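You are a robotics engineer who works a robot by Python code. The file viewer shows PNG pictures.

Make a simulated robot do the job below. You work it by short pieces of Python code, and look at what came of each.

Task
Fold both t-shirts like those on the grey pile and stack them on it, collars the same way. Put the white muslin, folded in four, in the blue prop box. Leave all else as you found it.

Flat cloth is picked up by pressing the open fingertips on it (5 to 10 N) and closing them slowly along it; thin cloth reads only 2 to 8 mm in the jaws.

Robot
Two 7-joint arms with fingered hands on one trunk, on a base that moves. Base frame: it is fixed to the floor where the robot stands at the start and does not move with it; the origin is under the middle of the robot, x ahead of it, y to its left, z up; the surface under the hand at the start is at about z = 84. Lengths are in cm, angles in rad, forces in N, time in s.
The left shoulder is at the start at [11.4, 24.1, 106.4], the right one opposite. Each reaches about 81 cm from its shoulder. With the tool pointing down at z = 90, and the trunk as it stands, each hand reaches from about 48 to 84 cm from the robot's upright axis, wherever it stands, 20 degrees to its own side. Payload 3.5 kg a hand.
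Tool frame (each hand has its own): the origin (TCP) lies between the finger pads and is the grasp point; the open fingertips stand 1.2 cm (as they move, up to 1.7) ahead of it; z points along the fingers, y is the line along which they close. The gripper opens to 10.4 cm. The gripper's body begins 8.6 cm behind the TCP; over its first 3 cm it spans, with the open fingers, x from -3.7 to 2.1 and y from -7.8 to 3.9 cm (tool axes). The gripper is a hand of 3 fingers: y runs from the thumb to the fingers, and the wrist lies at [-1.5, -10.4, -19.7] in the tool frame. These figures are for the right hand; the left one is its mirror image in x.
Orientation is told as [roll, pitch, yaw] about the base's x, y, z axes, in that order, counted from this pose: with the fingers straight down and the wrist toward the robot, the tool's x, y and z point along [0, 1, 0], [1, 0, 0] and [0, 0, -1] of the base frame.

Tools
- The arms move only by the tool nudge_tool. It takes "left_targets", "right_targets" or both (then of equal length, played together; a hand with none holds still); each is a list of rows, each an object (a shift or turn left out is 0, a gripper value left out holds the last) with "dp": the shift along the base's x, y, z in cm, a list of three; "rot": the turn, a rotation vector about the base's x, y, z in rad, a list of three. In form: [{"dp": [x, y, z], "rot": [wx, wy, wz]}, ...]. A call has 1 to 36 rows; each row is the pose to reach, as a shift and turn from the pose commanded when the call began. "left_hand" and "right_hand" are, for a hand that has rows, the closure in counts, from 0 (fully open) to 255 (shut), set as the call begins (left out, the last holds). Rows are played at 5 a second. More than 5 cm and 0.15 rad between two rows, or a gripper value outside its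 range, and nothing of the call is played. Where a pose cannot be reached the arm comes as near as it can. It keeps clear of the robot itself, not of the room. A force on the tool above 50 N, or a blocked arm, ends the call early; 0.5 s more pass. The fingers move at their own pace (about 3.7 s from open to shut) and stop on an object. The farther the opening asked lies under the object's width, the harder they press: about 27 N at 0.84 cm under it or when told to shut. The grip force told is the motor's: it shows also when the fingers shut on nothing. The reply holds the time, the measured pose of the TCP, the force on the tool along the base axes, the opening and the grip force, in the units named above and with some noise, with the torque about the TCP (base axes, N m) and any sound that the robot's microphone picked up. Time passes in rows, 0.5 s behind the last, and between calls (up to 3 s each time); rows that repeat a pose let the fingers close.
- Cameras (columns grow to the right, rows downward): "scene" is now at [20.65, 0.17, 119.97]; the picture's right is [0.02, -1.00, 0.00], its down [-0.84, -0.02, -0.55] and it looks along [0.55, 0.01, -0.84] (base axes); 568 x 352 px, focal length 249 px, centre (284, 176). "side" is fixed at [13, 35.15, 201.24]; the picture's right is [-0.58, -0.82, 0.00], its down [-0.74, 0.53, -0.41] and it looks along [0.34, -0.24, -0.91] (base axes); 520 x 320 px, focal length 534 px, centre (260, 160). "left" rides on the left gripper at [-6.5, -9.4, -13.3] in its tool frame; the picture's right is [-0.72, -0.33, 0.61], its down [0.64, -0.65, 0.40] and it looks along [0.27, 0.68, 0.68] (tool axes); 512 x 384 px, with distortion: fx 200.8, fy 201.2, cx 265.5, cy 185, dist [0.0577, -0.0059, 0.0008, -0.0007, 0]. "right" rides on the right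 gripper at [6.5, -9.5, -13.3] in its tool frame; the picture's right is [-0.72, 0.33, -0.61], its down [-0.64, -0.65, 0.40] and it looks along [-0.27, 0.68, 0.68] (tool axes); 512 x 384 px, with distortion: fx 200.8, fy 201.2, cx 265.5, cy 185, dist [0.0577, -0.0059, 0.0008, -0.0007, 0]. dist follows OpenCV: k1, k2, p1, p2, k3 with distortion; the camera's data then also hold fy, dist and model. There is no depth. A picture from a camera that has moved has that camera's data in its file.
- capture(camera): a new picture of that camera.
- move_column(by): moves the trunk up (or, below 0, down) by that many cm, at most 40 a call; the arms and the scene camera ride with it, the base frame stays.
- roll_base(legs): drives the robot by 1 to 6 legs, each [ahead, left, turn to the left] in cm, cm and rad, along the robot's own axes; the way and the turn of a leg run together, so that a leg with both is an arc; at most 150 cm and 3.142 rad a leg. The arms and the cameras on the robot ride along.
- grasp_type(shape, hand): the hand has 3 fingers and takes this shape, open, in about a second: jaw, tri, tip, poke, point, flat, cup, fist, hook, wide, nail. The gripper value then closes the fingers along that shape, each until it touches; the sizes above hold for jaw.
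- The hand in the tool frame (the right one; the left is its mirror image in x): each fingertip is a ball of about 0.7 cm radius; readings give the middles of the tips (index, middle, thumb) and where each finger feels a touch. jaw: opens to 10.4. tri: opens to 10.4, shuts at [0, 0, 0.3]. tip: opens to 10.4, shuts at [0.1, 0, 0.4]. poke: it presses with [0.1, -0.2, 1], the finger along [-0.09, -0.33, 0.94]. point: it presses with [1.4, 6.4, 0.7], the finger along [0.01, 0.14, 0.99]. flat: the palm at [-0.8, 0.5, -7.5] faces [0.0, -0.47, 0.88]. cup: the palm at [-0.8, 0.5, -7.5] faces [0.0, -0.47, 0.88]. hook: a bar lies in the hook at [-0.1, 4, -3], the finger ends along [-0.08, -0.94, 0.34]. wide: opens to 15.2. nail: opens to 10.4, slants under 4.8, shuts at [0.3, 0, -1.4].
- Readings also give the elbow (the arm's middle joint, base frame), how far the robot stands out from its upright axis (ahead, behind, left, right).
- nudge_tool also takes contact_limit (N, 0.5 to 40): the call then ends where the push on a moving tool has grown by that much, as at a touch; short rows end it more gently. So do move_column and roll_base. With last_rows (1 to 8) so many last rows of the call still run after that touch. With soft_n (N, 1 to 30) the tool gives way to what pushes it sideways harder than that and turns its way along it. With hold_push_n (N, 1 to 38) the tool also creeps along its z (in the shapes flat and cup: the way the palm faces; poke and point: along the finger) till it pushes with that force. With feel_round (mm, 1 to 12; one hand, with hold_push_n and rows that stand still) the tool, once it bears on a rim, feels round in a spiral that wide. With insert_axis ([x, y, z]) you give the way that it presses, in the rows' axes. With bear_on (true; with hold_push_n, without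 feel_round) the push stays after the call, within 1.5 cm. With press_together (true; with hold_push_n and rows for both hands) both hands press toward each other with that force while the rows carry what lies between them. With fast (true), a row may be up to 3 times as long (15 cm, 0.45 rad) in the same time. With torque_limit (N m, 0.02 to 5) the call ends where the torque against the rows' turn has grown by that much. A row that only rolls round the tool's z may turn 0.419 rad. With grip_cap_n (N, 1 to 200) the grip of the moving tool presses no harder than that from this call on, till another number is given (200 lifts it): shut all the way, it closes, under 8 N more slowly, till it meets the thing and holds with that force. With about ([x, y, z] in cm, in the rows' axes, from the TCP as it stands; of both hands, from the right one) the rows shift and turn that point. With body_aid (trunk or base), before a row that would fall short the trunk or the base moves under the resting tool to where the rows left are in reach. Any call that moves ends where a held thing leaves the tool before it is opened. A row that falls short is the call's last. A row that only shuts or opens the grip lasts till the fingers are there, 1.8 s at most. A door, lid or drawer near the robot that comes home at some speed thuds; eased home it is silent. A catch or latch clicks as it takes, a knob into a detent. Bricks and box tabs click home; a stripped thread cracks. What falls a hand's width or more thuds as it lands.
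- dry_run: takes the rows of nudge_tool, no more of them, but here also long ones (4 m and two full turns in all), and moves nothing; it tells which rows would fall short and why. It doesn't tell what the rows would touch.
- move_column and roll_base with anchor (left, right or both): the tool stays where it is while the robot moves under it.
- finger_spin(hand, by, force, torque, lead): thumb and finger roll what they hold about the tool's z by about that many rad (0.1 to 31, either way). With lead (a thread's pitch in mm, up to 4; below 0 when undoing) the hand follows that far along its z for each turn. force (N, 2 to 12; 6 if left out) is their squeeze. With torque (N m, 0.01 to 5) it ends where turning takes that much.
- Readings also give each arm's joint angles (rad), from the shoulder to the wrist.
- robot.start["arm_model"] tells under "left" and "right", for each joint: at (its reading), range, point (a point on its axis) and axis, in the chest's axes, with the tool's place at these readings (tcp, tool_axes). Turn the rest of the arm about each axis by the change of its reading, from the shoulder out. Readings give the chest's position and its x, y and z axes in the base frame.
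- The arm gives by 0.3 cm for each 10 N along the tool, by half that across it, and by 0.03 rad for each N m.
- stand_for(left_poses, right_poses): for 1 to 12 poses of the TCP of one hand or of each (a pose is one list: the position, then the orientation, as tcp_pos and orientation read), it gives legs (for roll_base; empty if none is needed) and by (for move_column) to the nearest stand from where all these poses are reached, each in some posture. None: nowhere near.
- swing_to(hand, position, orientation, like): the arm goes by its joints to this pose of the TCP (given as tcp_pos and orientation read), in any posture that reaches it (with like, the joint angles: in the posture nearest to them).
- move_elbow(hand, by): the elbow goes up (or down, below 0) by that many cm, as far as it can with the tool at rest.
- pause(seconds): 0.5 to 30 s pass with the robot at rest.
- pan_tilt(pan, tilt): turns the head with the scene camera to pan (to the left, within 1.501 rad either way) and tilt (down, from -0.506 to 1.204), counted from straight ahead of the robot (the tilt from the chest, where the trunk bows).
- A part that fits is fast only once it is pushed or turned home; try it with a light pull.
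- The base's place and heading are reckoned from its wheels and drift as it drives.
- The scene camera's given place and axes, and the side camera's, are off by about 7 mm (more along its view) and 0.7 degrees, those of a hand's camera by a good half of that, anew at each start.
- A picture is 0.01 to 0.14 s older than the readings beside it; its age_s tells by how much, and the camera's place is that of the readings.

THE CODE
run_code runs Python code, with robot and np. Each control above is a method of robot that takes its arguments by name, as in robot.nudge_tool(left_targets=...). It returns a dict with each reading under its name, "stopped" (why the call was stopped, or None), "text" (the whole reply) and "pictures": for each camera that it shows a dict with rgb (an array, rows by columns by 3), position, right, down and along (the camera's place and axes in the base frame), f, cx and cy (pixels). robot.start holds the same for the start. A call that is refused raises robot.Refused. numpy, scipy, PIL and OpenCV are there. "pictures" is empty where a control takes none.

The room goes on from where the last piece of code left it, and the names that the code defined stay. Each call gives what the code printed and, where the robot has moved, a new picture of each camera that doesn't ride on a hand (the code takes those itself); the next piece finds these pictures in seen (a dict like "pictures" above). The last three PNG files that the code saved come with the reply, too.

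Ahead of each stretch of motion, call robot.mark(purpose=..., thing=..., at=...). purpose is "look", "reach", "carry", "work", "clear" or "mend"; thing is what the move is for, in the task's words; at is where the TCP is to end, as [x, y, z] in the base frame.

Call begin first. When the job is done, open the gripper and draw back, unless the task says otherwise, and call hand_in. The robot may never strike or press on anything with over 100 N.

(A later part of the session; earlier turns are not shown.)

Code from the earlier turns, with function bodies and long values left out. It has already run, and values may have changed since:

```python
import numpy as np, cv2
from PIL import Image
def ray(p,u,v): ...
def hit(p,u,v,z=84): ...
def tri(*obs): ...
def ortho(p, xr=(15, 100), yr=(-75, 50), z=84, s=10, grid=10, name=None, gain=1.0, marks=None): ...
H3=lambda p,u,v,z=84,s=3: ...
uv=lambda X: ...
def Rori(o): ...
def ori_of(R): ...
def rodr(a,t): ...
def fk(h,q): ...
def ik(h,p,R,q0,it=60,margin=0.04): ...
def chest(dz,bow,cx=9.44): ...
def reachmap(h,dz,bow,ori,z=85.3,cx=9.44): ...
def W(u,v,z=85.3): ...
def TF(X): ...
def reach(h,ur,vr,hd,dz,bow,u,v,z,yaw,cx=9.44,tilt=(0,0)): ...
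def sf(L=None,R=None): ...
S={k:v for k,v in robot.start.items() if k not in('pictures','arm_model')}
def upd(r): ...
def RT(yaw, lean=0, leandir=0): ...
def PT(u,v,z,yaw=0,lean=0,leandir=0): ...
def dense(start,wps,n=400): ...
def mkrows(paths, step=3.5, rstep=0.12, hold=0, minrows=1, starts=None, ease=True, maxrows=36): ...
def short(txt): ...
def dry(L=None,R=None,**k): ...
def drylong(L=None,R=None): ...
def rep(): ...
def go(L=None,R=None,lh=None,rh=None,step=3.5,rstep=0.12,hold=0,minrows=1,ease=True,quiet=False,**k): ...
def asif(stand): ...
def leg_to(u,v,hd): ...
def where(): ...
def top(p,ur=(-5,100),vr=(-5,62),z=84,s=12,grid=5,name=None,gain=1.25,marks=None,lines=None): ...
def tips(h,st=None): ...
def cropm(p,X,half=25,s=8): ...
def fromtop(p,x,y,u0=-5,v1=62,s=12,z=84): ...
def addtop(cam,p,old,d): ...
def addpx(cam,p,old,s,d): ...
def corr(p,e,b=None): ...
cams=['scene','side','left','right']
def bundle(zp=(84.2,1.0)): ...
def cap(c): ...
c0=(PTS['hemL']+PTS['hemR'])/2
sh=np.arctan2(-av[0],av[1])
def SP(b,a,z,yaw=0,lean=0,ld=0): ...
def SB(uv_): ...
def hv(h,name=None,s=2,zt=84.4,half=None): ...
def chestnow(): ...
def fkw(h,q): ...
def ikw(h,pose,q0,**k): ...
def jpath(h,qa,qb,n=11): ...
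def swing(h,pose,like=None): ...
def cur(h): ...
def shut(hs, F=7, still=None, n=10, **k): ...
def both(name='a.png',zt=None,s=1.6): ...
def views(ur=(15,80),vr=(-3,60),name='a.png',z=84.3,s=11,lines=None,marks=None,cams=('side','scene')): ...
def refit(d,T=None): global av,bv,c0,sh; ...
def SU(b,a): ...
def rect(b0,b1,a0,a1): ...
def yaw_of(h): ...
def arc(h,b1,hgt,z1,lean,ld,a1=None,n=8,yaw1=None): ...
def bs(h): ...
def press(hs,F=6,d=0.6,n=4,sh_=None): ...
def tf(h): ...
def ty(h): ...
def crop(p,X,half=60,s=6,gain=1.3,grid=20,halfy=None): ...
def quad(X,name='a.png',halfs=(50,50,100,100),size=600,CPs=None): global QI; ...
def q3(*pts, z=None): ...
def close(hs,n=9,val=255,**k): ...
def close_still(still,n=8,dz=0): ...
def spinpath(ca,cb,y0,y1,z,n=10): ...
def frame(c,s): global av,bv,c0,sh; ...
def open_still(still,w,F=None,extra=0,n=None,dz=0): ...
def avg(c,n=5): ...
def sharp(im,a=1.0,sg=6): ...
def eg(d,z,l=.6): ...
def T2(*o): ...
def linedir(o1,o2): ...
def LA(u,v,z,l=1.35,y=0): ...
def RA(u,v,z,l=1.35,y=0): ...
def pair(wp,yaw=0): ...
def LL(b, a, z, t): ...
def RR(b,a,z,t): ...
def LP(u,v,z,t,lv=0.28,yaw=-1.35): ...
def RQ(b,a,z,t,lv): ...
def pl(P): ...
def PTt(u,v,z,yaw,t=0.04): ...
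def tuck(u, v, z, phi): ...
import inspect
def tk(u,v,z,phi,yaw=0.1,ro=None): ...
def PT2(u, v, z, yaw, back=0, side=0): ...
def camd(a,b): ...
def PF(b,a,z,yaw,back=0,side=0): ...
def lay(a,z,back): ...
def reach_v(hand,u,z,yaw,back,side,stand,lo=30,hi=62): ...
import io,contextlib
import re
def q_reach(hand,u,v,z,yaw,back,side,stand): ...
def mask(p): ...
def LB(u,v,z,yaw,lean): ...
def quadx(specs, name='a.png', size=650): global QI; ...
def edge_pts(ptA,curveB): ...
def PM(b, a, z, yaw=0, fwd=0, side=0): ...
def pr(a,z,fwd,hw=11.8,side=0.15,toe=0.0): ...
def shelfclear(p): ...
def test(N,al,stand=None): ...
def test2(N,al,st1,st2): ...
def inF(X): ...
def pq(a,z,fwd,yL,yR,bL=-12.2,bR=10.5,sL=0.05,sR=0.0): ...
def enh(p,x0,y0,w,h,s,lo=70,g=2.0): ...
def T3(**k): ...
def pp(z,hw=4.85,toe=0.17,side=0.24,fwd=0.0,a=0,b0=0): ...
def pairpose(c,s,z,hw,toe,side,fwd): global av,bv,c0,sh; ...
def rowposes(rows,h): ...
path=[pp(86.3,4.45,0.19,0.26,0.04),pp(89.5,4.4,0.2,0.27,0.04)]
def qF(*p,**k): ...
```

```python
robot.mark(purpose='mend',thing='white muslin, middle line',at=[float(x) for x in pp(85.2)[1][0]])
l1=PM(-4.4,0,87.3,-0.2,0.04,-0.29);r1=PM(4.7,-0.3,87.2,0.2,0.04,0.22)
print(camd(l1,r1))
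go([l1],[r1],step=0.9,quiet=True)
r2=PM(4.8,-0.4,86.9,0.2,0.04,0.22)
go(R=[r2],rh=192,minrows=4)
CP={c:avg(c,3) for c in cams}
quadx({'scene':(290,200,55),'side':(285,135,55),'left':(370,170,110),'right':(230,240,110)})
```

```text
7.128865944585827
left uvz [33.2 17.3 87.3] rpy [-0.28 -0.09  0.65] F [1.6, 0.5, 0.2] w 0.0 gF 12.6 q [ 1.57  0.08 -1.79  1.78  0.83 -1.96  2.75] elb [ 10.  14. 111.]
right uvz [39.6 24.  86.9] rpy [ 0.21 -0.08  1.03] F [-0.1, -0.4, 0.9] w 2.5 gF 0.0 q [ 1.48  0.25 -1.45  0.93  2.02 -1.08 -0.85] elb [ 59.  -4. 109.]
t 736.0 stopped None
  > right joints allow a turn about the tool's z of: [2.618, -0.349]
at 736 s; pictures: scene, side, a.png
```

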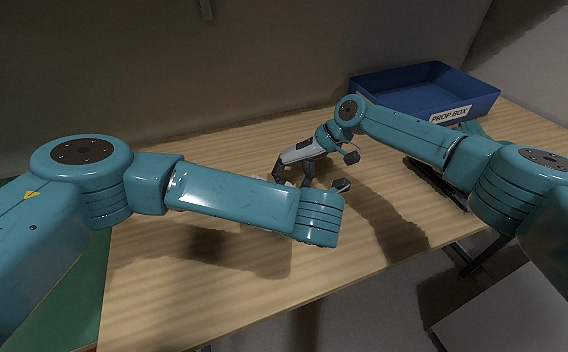

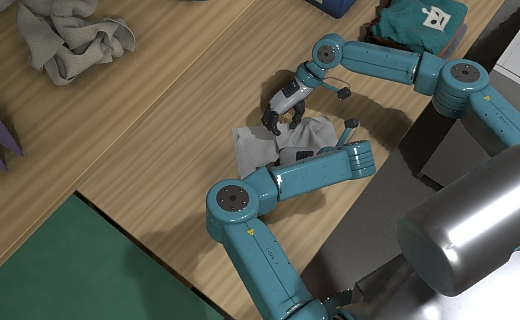

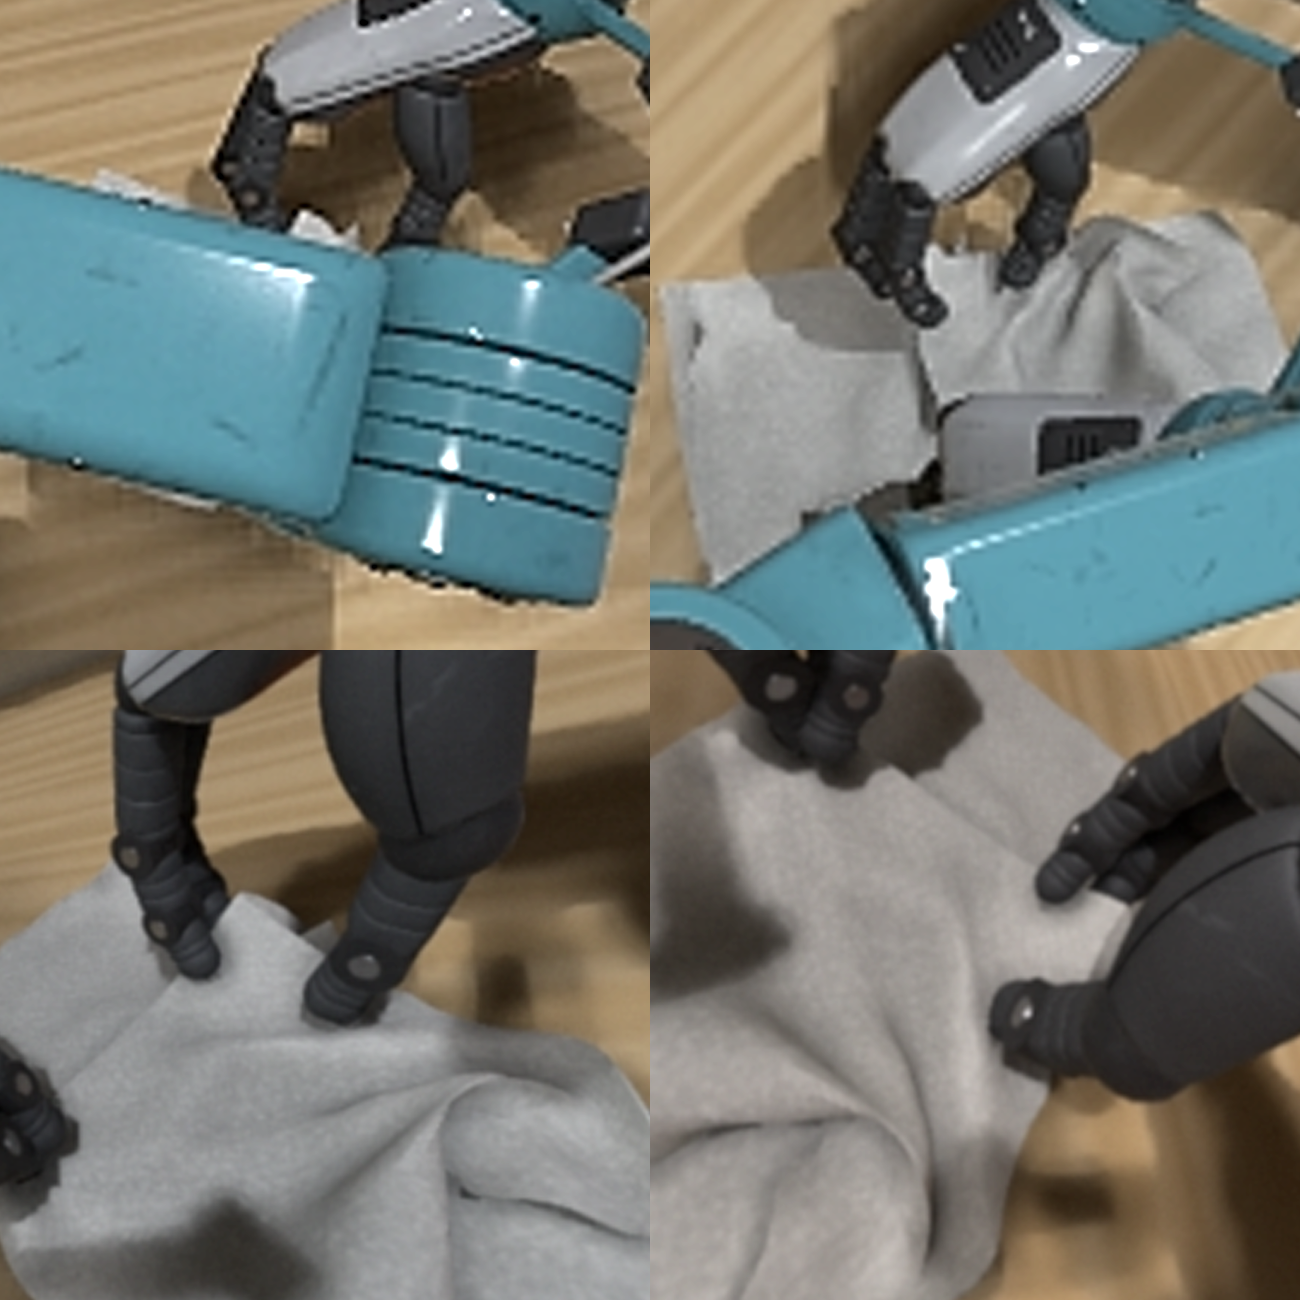

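```python
print('top ridge',qF((240,893),(1132,903),(935,248),(303,213)))
print('bottom ridge',qF((333,920),(965,245),(355,225)))
print([inF(TF(t)) for h in('left','right') for t in tips(h)])
```

```text
top ridge (array([ 5.7,  1. , 88.6]), array([0.17, 0.07, 0.46, 0.37]))
bottom ridge (array([ 7. , -0.6, 86.9]), array([0.18, 0.12, 0.2 ]))
[array([-3.6, -0.5, 87.4]), array([-5.4,  0.5, 86.6]), array([-4.5, -0.4, 87. ]), array([ 3.8,  1.5, 86.7]), array([ 5.4,  1.7, 86.4]), array([ 5.2, -2.5, 86.4])]
at 736 s; pictures: none, as the robot has not moved
```

```python
R=[PM(4.7,0.2,87.2,0.2,0.04,0.22),PM(4.5,0.25,85.45,0.2,0.04,0.22)]
print(camd(cur('left'),R[-1]))
go(R=R,rh=160,step=0.6,hold=1)
print([inF(TF(t)) for t in tips('right')])
CP={c:avg(c,3) for c in cams}
quadx({'scene':(290,200,55),'side':(285,135,55),'left':(370,170,110),'right':(230,240,110)})
```

```text
7.278784791438163
left uvz [33.2 17.3 87.3] rpy [-0.28 -0.09  0.65] F [1.4, 0.5, 0.2] w 0.0 gF 12.3 q [ 1.57  0.08 -1.79  1.78  0.83 -1.96  2.75] elb [ 10.  14. 111.]
right uvz [38.8 24.2 85.4] rpy [ 0.21 -0.09  1.04] F [0.1, -0.7, 2.8] w 3.72 gF 0.0 q [ 1.44  0.22 -1.44  0.88  2.01 -1.07 -0.89] elb [ 58.  -4. 108.]
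t 737.2 stopped None
  > right joints allow a turn about the tool's z of: [2.618, -0.175]
[array([ 3.3,  2.9, 85.4]), array([ 4.9,  3.1, 85.1]), array([ 4.9, -2.3, 85. ])]
at 738 s; pictures: scene, side, a.png
```

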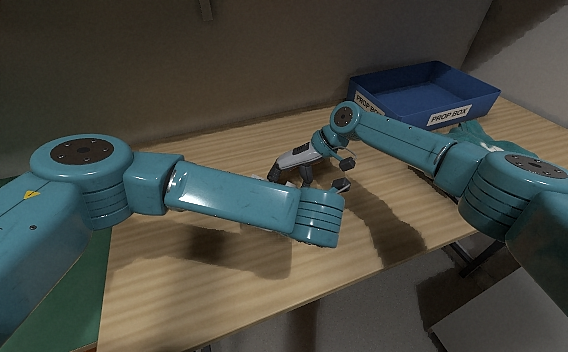

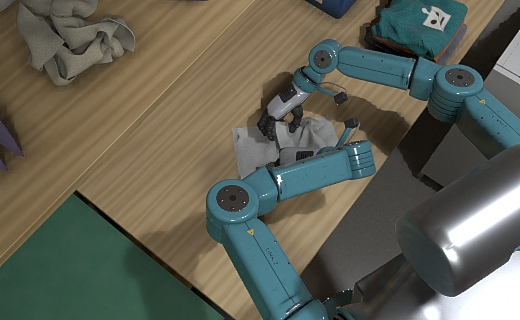

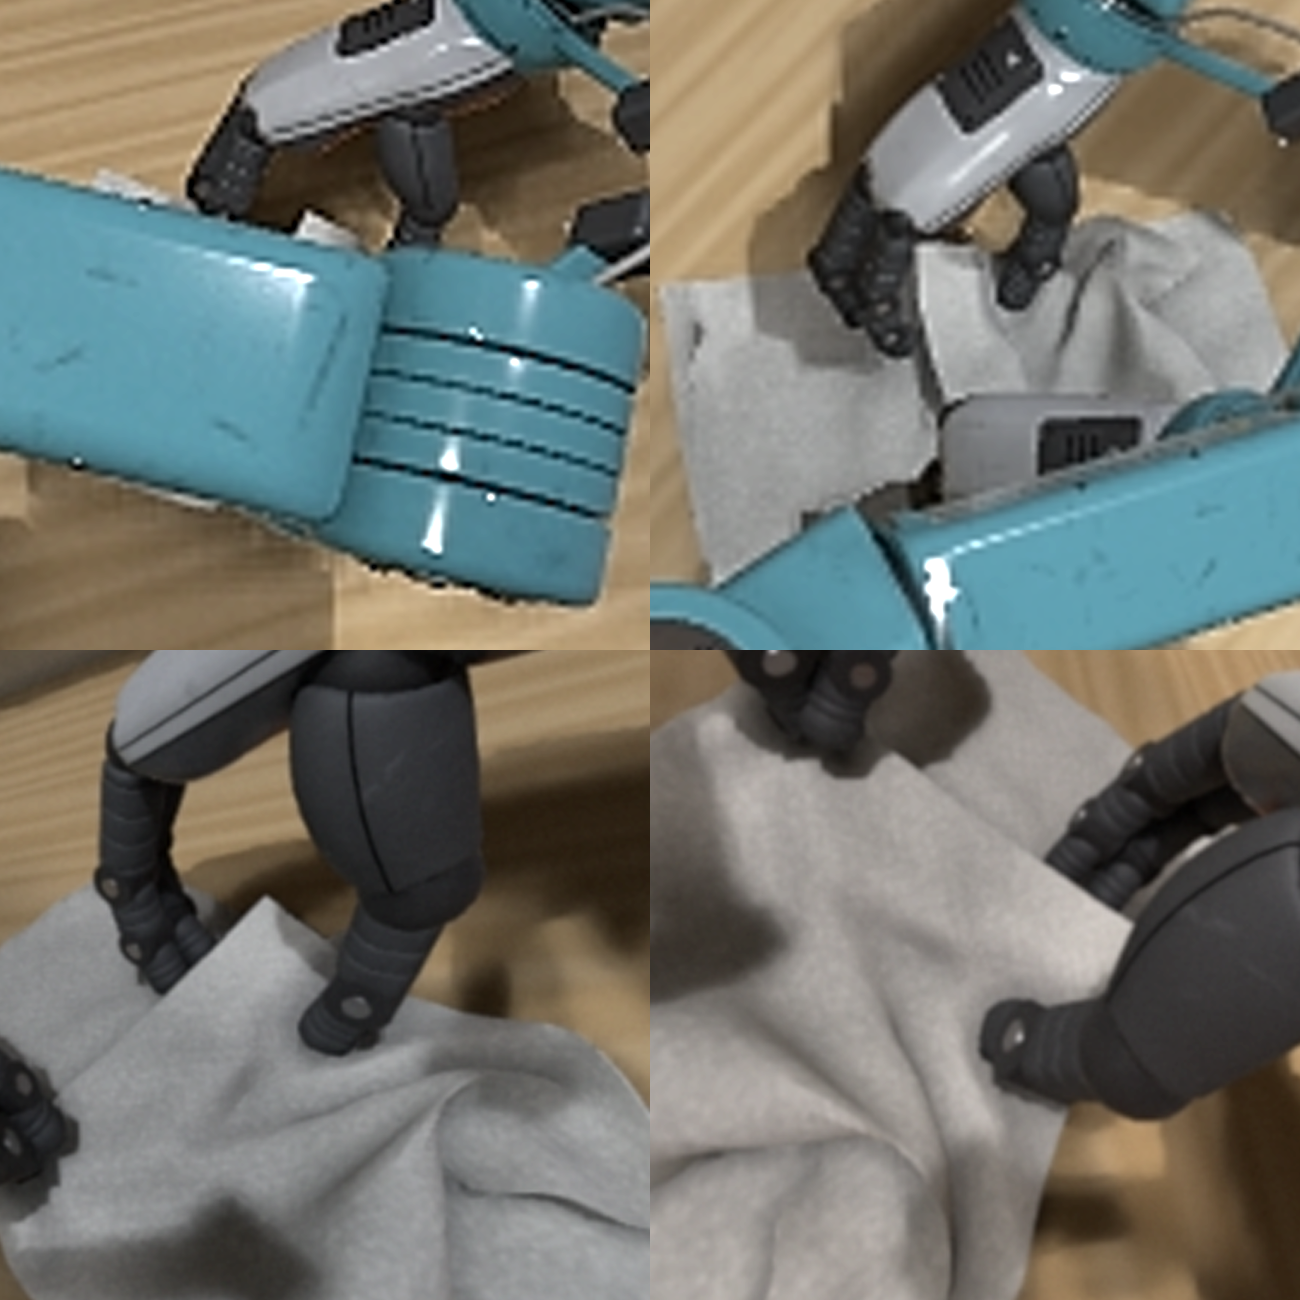

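```python
go([PM(-4.4,0,88.0,-0.2,0.04,-0.29)],[PM(4.5,0.25,85.75,0.2,0.04,0.22)],rh=255,minrows=7,hold=2,ease=False)
robot.mark(purpose='work',thing='white muslin, second fold',at=[float(x) for x in pp(102)[0][0]])
L=[PM(-4.3,0,93.2,-0.2,0.04,-0.29)];R=[PM(4.5,0.2,90.8,0.2,0.04,0.24)]
go(L,R,step=0.8)
CP={c:avg(c,3) for c in cams}
quadx({'scene':(290,200,55),'side':(285,135,55),'left':(370,190,130),'right':(230,240,130)})
```

```text
left uvz [33.1 17.4 88. ] rpy [-0.28 -0.09  0.65] F [1.4, 0.8, -0.6] w 0.0 gF 12.3 q [ 1.58  0.09 -1.78  1.79  0.83 -1.98  2.75] elb [ 10.  15. 111.]
right uvz [38.9 24.2 85.8] rpy [ 0.21 -0.08  1.03] F [-0.6, -0.2, 0.9] w 0.0 gF 27.1 q [ 1.47  0.23 -1.49  0.91  2.04 -1.04 -0.87] elb [ 58.  -4. 108.]
t 739.7 stopped None
  > left_mean force: [1.16, 0.59, -0.66]
  > right_mean force: [-0.52, -0.09, 1.1]
  > left joints allow a turn about the tool's z of: [6.283, -0.349]
  > right joints allow a turn about the tool's z of: [2.618, -0.175]
left uvz [33.3 17.5 93.3] rpy [-0.27 -0.1   0.65] F [1.5, 0.8, -1.3] w 0.0 gF 12.5 q [ 1.71  0.09 -1.72  1.82  0.98 -2.01  2.73] elb [ 10.  15. 115.]
right uvz [38.9 24.2 90.9] rpy [ 0.22 -0.09  1.04] F [-1.2, 0.0, 1.5] w 0.0 gF 27.2 q [ 1.54  0.26 -1.46  0.96  2.06 -1.11 -0.8 ] elb [ 59.  -4. 111.]
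t 741.9 stopped None
  > left joints allow a turn about the tool's z of: [6.283, -0.349]
  > right joints allow a turn about the tool's z of: [2.618, -0.349]
at 743 s; pictures: scene, side, a.png
```

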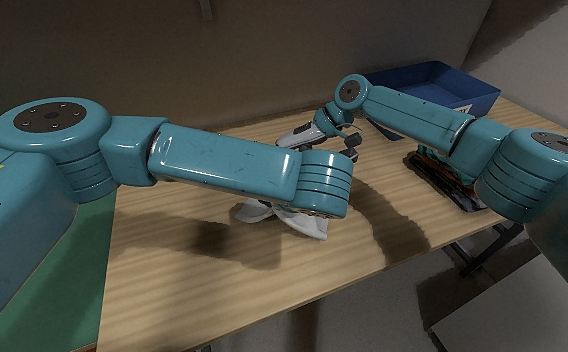

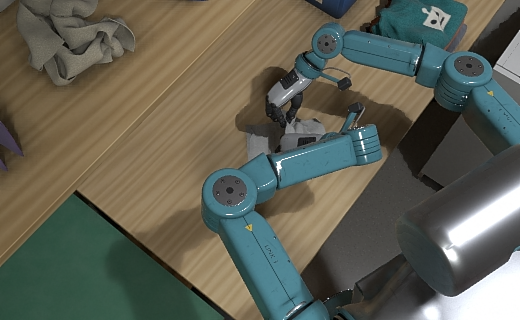

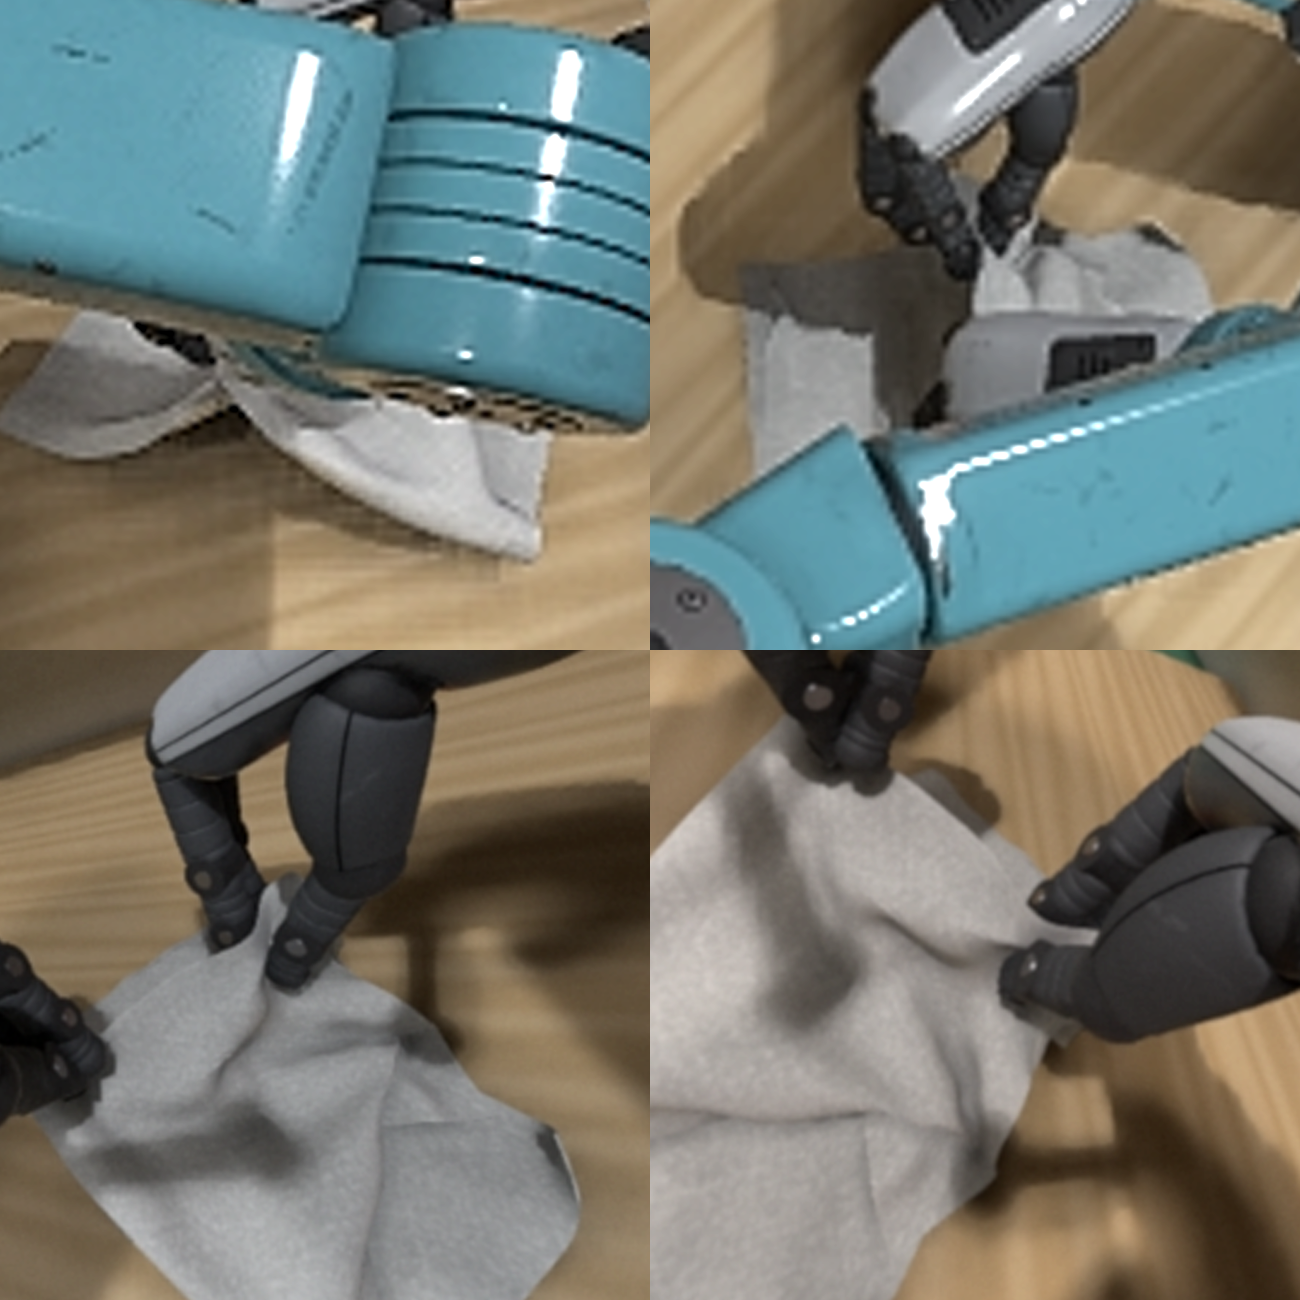

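```python
def pair2(c,s,z,fwd=0.04,dz=2.4,hwL=4.3,hwR=4.5,toe=0.2,sL=0.27,sR=0.24):
    keep=(c0.copy(),sh);frame(c,s);o=(PM(-hwL,0,z,-toe,fwd,-sL),PM(hwR,0.1,z-dz,toe,fwd,sR));frame(*keep);return o
path=[pair2(c0,sh,98),pair2(c0,sh-0.08,102),pair2((36.5,19.5),0.35,104),pair2((36.5,18.5),-0.1,104.5)]
L=[p[0] for p in path];R=[p[1] for p in path]
rows=mkrows({'left':L,'right':R},step=1.3,rstep=0.07,hold=0,minrows=1,ease=True)
A_,B_=rowposes(rows,'left'),rowposes(rows,'right')
print(len(A_),min(camd(a,b) for a,b in zip(A_,B_)),max(np.linalg.norm(a[0]-b[0]) for a,b in zip(A_,B_)),np.linalg.norm(cur('left')[0]-cur('right')[0]))
r=dry(L,R,step=1.3,rstep=0.07)
if 'every row' in r['text']: go(L,R,step=1.3,rstep=0.07)
CP={c:avg(c,3) for c in cams}
quadx({'scene':(275,185,65),'side':(295,135,55),'left':(370,220,130),'right':(170,240,130)})
```

```text
23 7.199570068628003 9.125072547656822 9.120756547567755
23 rows: every row is in reach
left uvz [ 32.2  18.9 104.4] rpy [-0.26 -0.09 -0.29] F [0.8, -0.7, 0.0] w 0.0 gF 12.0 q [ 2.09  0.56 -1.73  2.14  1.06 -1.29  1.84] elb [ -5.  15. 125.]
right uvz [ 41.   18.1 102.1] rpy [ 0.23 -0.09  0.1 ] F [-0.9, 0.4, 0.0] w 0.0 gF 26.8 q [ 1.99  0.67 -1.76  1.96  1.24 -0.85  1.11] elb [ 68. -12. 122.]
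t 747.6 stopped None
  > left joints allow a turn about the tool's z of: [1.047, -2.269]
  > right joints allow a turn about the tool's z of: [2.967, -2.618]
at 748 s; pictures: scene, side, a.png
```

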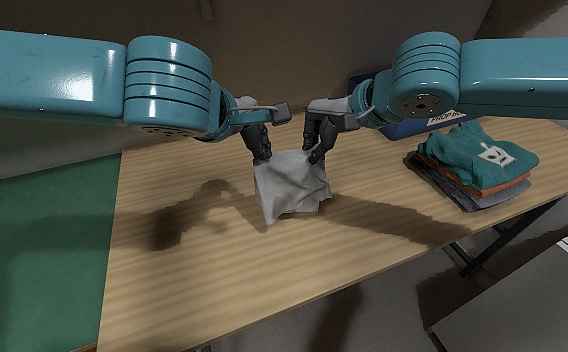

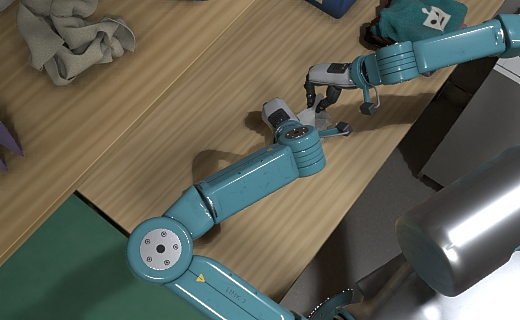

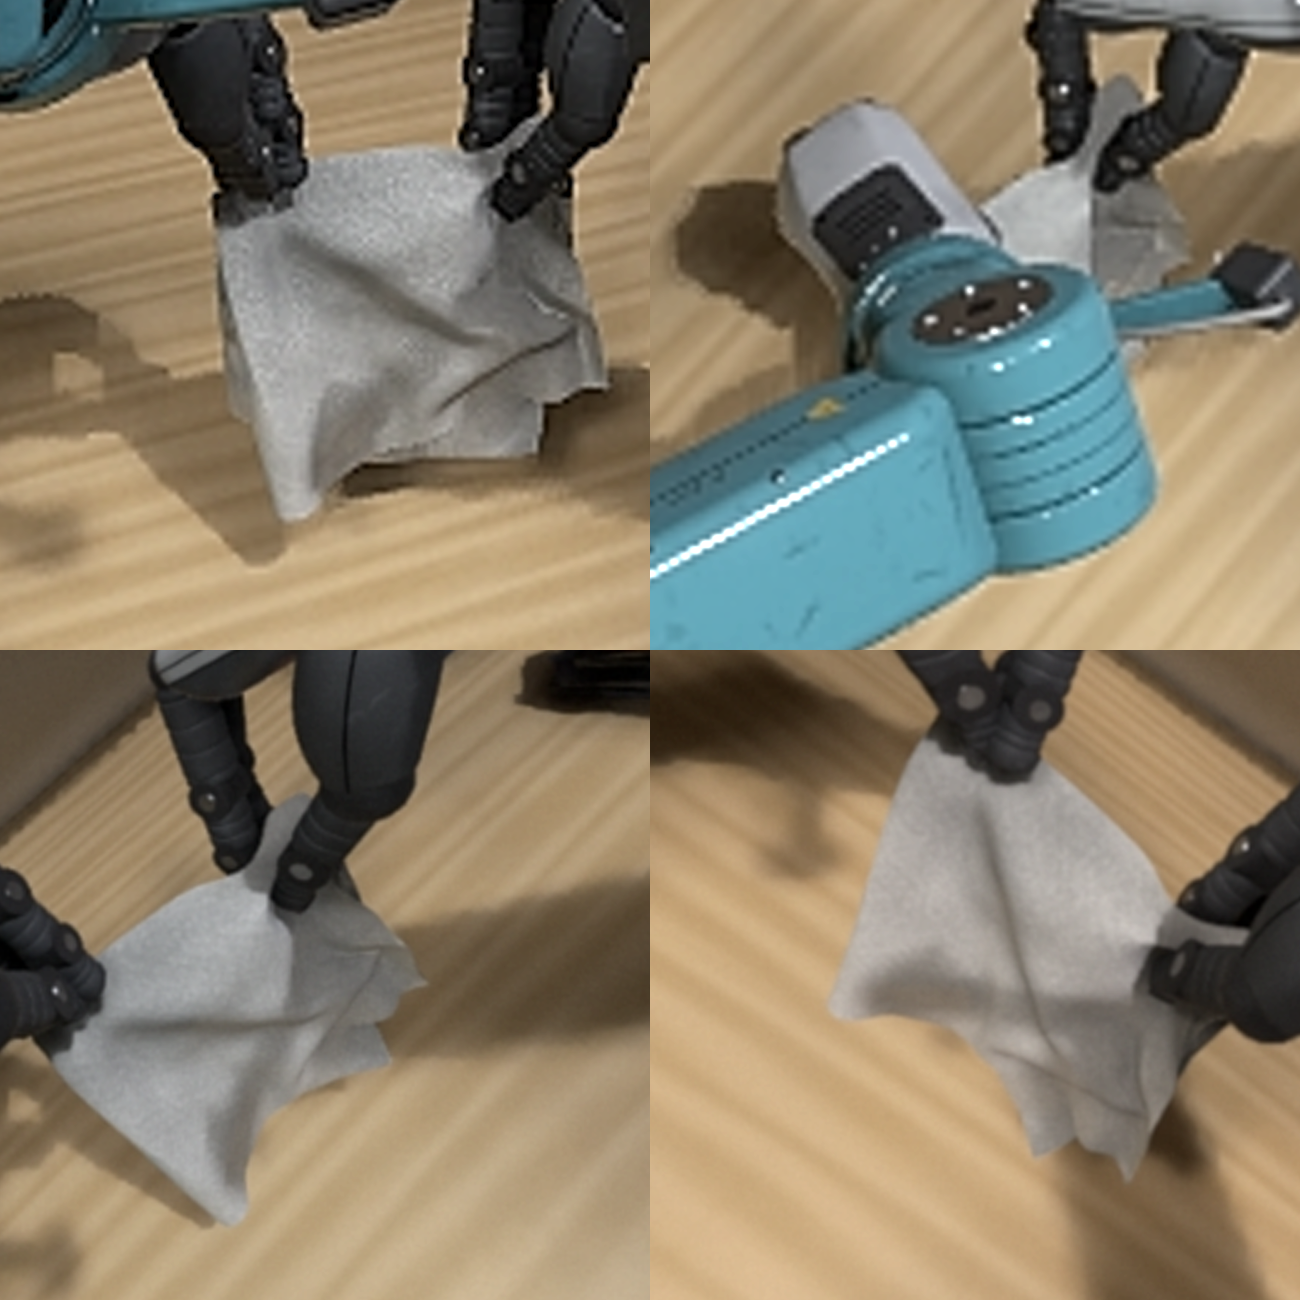

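```python
print('top corner',q3((608,385),(425,983),(1130,1182)))
print('inner corner',q3((540,452),(390,1063),(1035,1157)))
print('fold corner',q3((290,520),(232,1225),(835,1018)))
print('stub',q3((305,795),(1122,75)))
print('L top',q3((218,198),(35,1040),(935,722)))
print(tf('left'),tf('right'))
```

```text
top corner (array([44.8, 14.6, 92.4]), array([0.12, 0.04, 0.11]))
inner corner (array([41.4, 14. , 90.2]), array([0.09, 0.06, 0.04]))
fold corner (array([30.9, 14.5, 89.6]), array([0.29, 0.17, 0.36]))
stub (array([ 44.2,  18.8, 103.1]), array([0.05, 0.05]))
L top (array([ 30.4,  18.6, 103.7]), array([0.2 , 0.16, 0.34]))
[ 32.17916247  18.93965425 104.43      ] [ 40.99981053  18.1419276  102.07      ]
at 748 s; pictures: none, as the robot has not moved
```

```python
for z in (88,89,90,91,92,93,94):
    X=q3((238,418),z=z);print(z,X,np.linalg.norm(X-np.array([30.4,18.6,103.7])).round(1))
CP={c:avg(c,6) for c in cams}
a=enh(CP['scene'],235,135,110,100,9,40,1.7);b=enh(CP['side'],255,85,100,100,9,40,1.7)
Image.fromarray(np.hstack([a,b])).save('a.png')
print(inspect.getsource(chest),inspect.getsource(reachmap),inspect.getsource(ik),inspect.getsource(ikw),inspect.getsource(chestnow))
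```

```text
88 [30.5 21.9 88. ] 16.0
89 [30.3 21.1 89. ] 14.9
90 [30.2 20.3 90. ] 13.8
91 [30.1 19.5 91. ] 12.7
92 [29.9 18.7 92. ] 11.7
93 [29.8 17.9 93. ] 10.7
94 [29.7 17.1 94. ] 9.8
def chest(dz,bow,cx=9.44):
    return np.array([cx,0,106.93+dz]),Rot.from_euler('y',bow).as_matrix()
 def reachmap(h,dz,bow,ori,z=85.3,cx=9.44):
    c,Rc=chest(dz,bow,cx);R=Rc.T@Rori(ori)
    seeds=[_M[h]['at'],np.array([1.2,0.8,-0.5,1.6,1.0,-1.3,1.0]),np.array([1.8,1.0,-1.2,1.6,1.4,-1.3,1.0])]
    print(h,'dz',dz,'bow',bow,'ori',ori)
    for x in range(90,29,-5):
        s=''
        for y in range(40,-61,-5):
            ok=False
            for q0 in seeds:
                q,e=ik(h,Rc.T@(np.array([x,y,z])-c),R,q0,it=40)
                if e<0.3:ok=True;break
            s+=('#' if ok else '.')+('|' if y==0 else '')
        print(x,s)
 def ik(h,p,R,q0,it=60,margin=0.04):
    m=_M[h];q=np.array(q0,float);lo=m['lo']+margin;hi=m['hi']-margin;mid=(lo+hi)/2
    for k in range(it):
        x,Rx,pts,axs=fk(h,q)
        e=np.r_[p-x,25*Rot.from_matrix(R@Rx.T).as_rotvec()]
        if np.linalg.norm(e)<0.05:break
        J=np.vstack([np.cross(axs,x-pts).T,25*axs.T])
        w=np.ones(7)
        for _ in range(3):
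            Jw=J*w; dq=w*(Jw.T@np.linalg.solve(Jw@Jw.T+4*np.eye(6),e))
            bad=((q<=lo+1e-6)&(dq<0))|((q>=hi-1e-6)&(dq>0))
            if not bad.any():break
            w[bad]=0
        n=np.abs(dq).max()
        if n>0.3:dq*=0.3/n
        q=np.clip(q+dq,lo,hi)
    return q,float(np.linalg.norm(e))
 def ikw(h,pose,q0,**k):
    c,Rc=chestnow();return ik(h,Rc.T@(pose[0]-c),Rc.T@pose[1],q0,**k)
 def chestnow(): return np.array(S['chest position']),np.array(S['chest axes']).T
at 748 s; pictures: a.png
```

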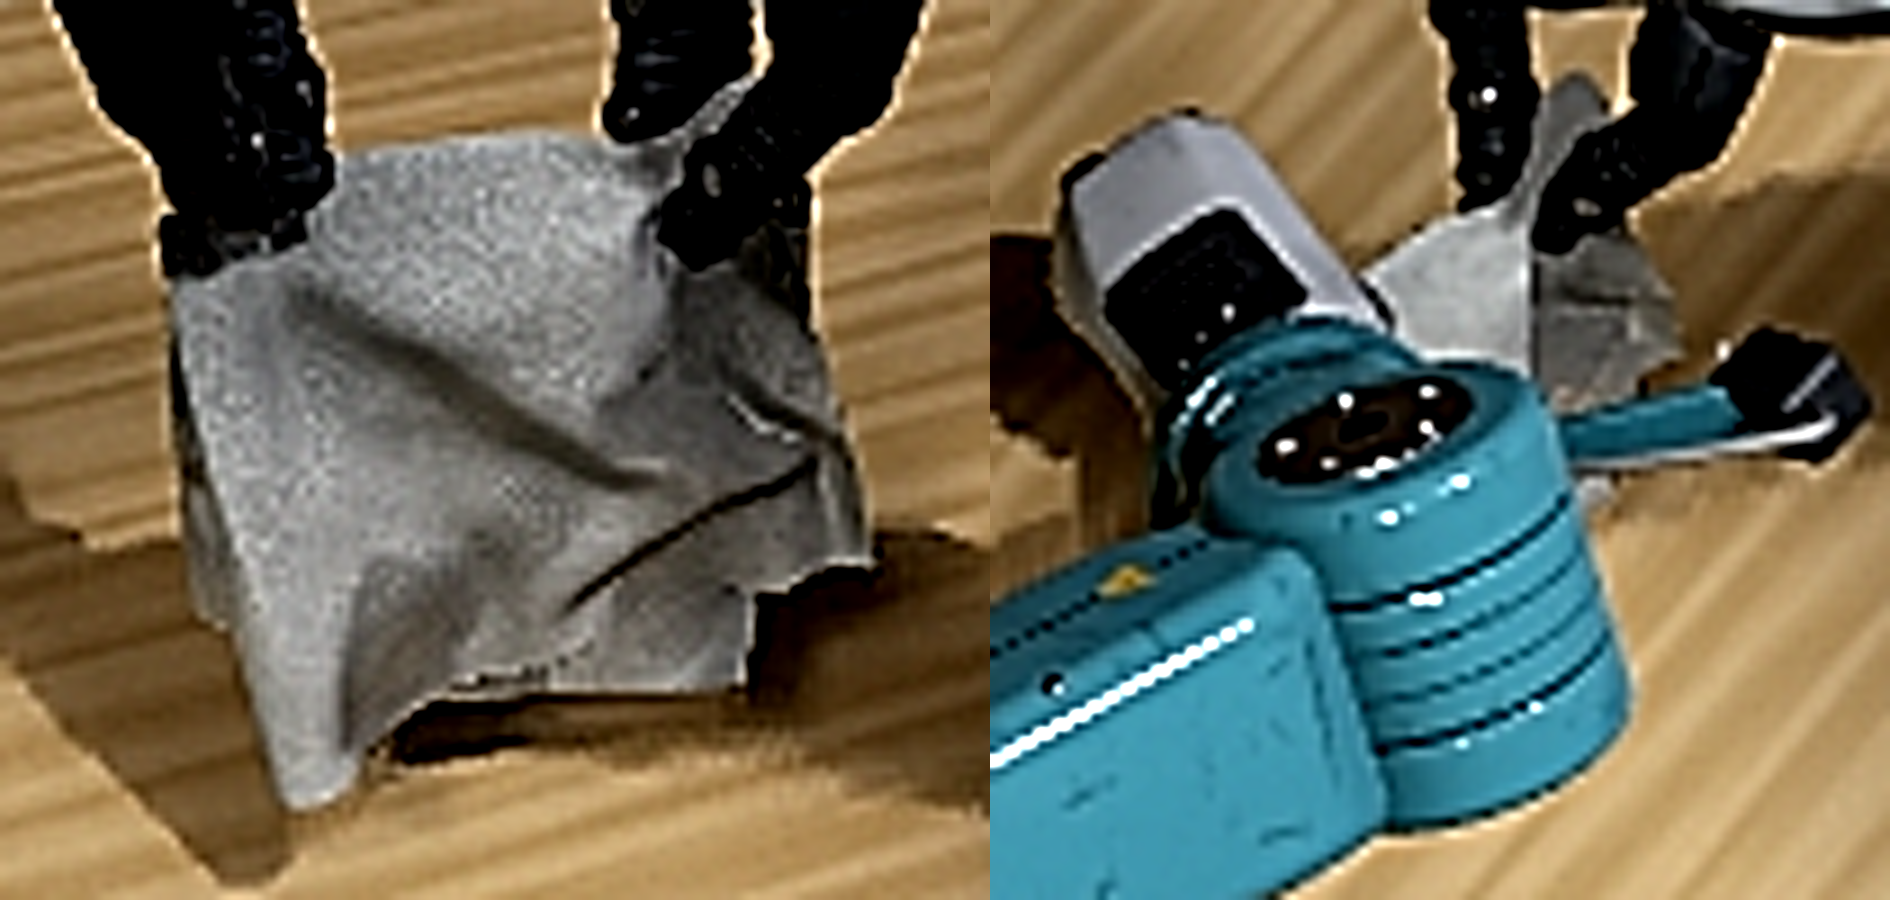

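```python
def boxpair(v,z,fwd,dv=0,dz=2.4,uc=88.3,toe=0.2,sL=0.25,sR=0.22):
    keep=(c0.copy(),sh);frame((uc,v),0.0);o=(PM(-4.3,0,z,-toe,fwd,-sL),PM(4.45,-dv,z-dz,toe,fwd,sR));frame(*keep);return o
fin=boxpair(49.5,88,0.22,dv=2.3,dz=0.7)
print(camd(*fin),np.linalg.norm(fin[0][0]-fin[1][0]))
for st in [(66,-27.5,-0.15),(66,-27.5,-0.25),(66,-27.5,-0.35)]:
    f=asif(st);o=[]
    for k in (0,1):
        with contextlib.redirect_stdout(io.StringIO()): r=drylong(f([fin[0]]) if k==0 else None,f([fin[1]]) if k==1 else None)
        t=r['text'];o.append('ok' if 'every row' in t else (re.findall(r'short by ([\d.]+)',t),re.findall(r'trunk moved by (-?[\d.]+)',t)))
    print(st,o)
```

```text
6.691656662849622 9.07427683069014
(66, -27.5, -0.15) [(['4.8'], ['-10.0']), (['1.2'], ['-10.0'])]
(66, -27.5, -0.25) [(['2.1'], ['-15.0']), (['3.8'], ['-20.0'])]
(66, -27.5, -0.35) ['ok', (['6.4'], ['-25.0'])]
at 748 s; pictures: scene, side
```

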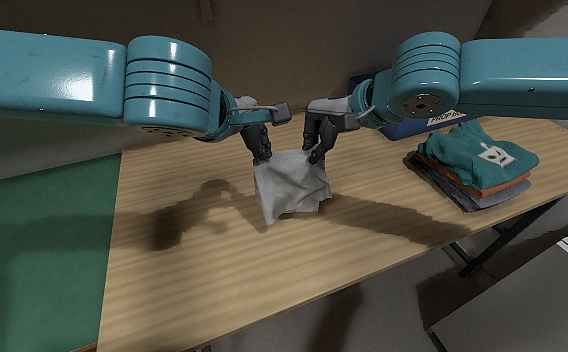

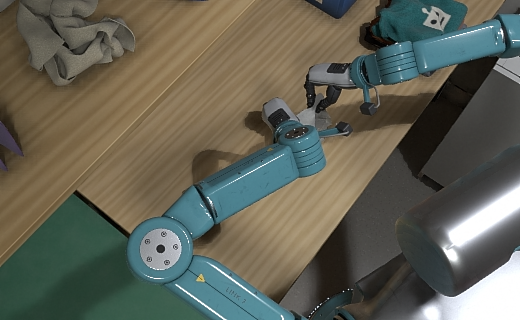

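```python
robot.mark(purpose='carry',thing='white muslin',at=[float(x) for x in fin[0][0]])
upd(robot.move_column(by=-12,anchor='both'));rep();where()
st3=(65,-27.5,-0.21)
f=asif(st3)
hx,hy,hd=S['robot x, y, heading']
carry=pair2((37.5,20.5),-0.12,112.3,fwd=0.3,sL=0.25,sR=0.22)
seq=[boxpair(30,111.5,0.35),boxpair(39.5,107.6,0.35),boxpair(39.5,105,0.3),boxpair(36,103,0.2),boxpair(36,99.3,0.15),boxpair(42,96.5,0.2,0.8,2.0),boxpair(47,92,0.22,1.8,1.3),fin]
print([ (shelfclear(p[0]),shelfclear(p[1])) for p in [carry]+seq])
print([ (camd(*p).round(1),np.linalg.norm(p[0][0]-p[1][0]).round(2)) for p in [carry]+seq])
r=drylong([carry[0]]+f([p[0] for p in seq]),[carry[1]]+f([p[1] for p in seq]))
```

```text
left uvz [ 32.2  18.9 104.6] rpy [-0.26 -0.1  -0.29] F [2.0, -0.8, 0.1] w 0.0 gF 12.0 q [ 2.41  0.56 -1.48  2.11  1.41 -1.48  1.74] elb [ -4.  17. 118.]
right uvz [ 41.   18.1 102.2] rpy [ 0.23 -0.09  0.1 ] F [-1.1, -0.2, 0.8] w 0.0 gF 26.9 q [ 2.34  0.69 -1.57  2.    1.55 -1.08  1.06] elb [ 70. -11. 116.]
t 750.9 stopped None
robot u,v,hd [ 19.2 -29. ] -0.352 chest [11.44, -0.66, 104.57] [0.955, -0.0626, -0.2898] out [57.0, 24.0, 44.0, 47.0]
[(np.float64(8.9), np.float64(12.0)), (np.float64(4.3), np.float64(6.5)), (np.float64(3.7), np.float64(5.6)), (np.float64(5.0), np.float64(6.9)), (np.float64(6.7), np.float64(8.5)), (np.float64(8.3), np.float64(10.0)), (np.float64(8.4), np.float64(10.4)), (np.float64(12.8), np.float64(14.0)), (np.float64(16.8), np.float64(17.4))]
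[(np.float64(6.7), np.float64(9.12)), (np.float64(6.7), np.float64(9.07)), (np.float64(6.7), np.float64(9.07)), (np.float64(6.7), np.float64(9.07)), (np.float64(6.7), np.float64(9.07)), (np.float64(6.7), np.float64(9.07)), (np.float64(6.6), np.float64(9.01)), (np.float64(6.6), np.float64(9.03)), (np.float64(6.7), np.float64(9.07))]
every row is in reach
at 751 s; pictures: scene, side
```

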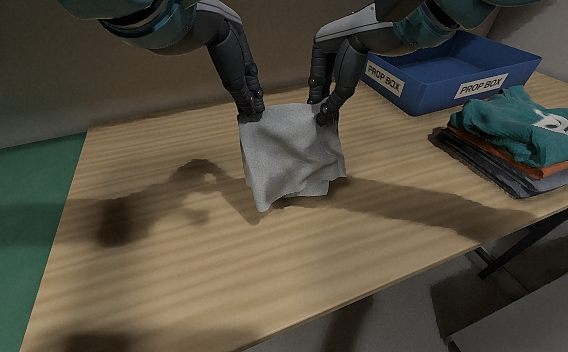

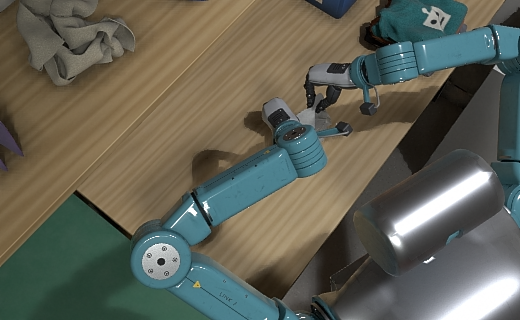

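```python
r=dry([carry[0]],[carry[1]],step=1.5)
if 'every row' in r['text']:
    go([carry[0]],[carry[1]],step=1.5)
    upd(robot.roll_base(legs=[leg_to(*st3)]));rep();where()
CP={c:avg(c,3) for c in cams}
both('b.png')
top(CP['scene'],(60,125),(-5,65),z=84,s=12,name='a.png',lines=[np.array([(76.9,33.9),(116.9,34.2),(116.5,60),(76.5,60),(76.9,33.9)])])
```

```text
7 rows: every row is in reach
left uvz [ 33.3  21.  112.2] rpy [-0.18 -0.34 -0.33] F [1.2, 0.5, -0.8] w 0.0 gF 12.1 q [ 2.55  0.51 -1.47  2.01  1.31 -1.52  1.6 ] elb [ -3.  15. 122.]
right uvz [ 42.   20.2 109.8] rpy [ 0.16 -0.33  0.09] F [-2.7, -0.2, -1.3] w 0.0 gF 26.8 q [ 2.44  0.7  -1.52  1.98  1.43 -1.07  1.07] elb [ 69. -12. 118.]
t 753.9 stopped None
  > left joints allow a turn about the tool's z of: [3.665, -2.269]
  > right joints allow a turn about the tool's z of: [2.793, -2.443]
left uvz [ 72.   24.2 112.2] rpy [-0.18 -0.34 -0.19] F [2.1, 0.3, -0.7] w 0.0 gF 12.1 q [ 2.55  0.51 -1.47  2.01  1.31 -1.52  1.6 ] elb [ 37.  13. 122.]
right uvz [ 80.8  24.5 109.8] rpy [ 0.16 -0.33  0.23] F [-2.7, 0.4, -0.1] w 0.0 gF 27.5 q [ 2.44  0.7  -1.52  1.98  1.43 -1.07  1.07] elb [113.  -4. 118.]
t 757.0 stopped None
robot u,v,hd [ 65.3 -27.3] -0.205 chest [26.02, -42.87, 104.48] [0.9538, 0.0733, -0.2913] out [58.0, 24.0, 42.0, 47.0]
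at 758 s; pictures: scene, side, b.png, a.png
```

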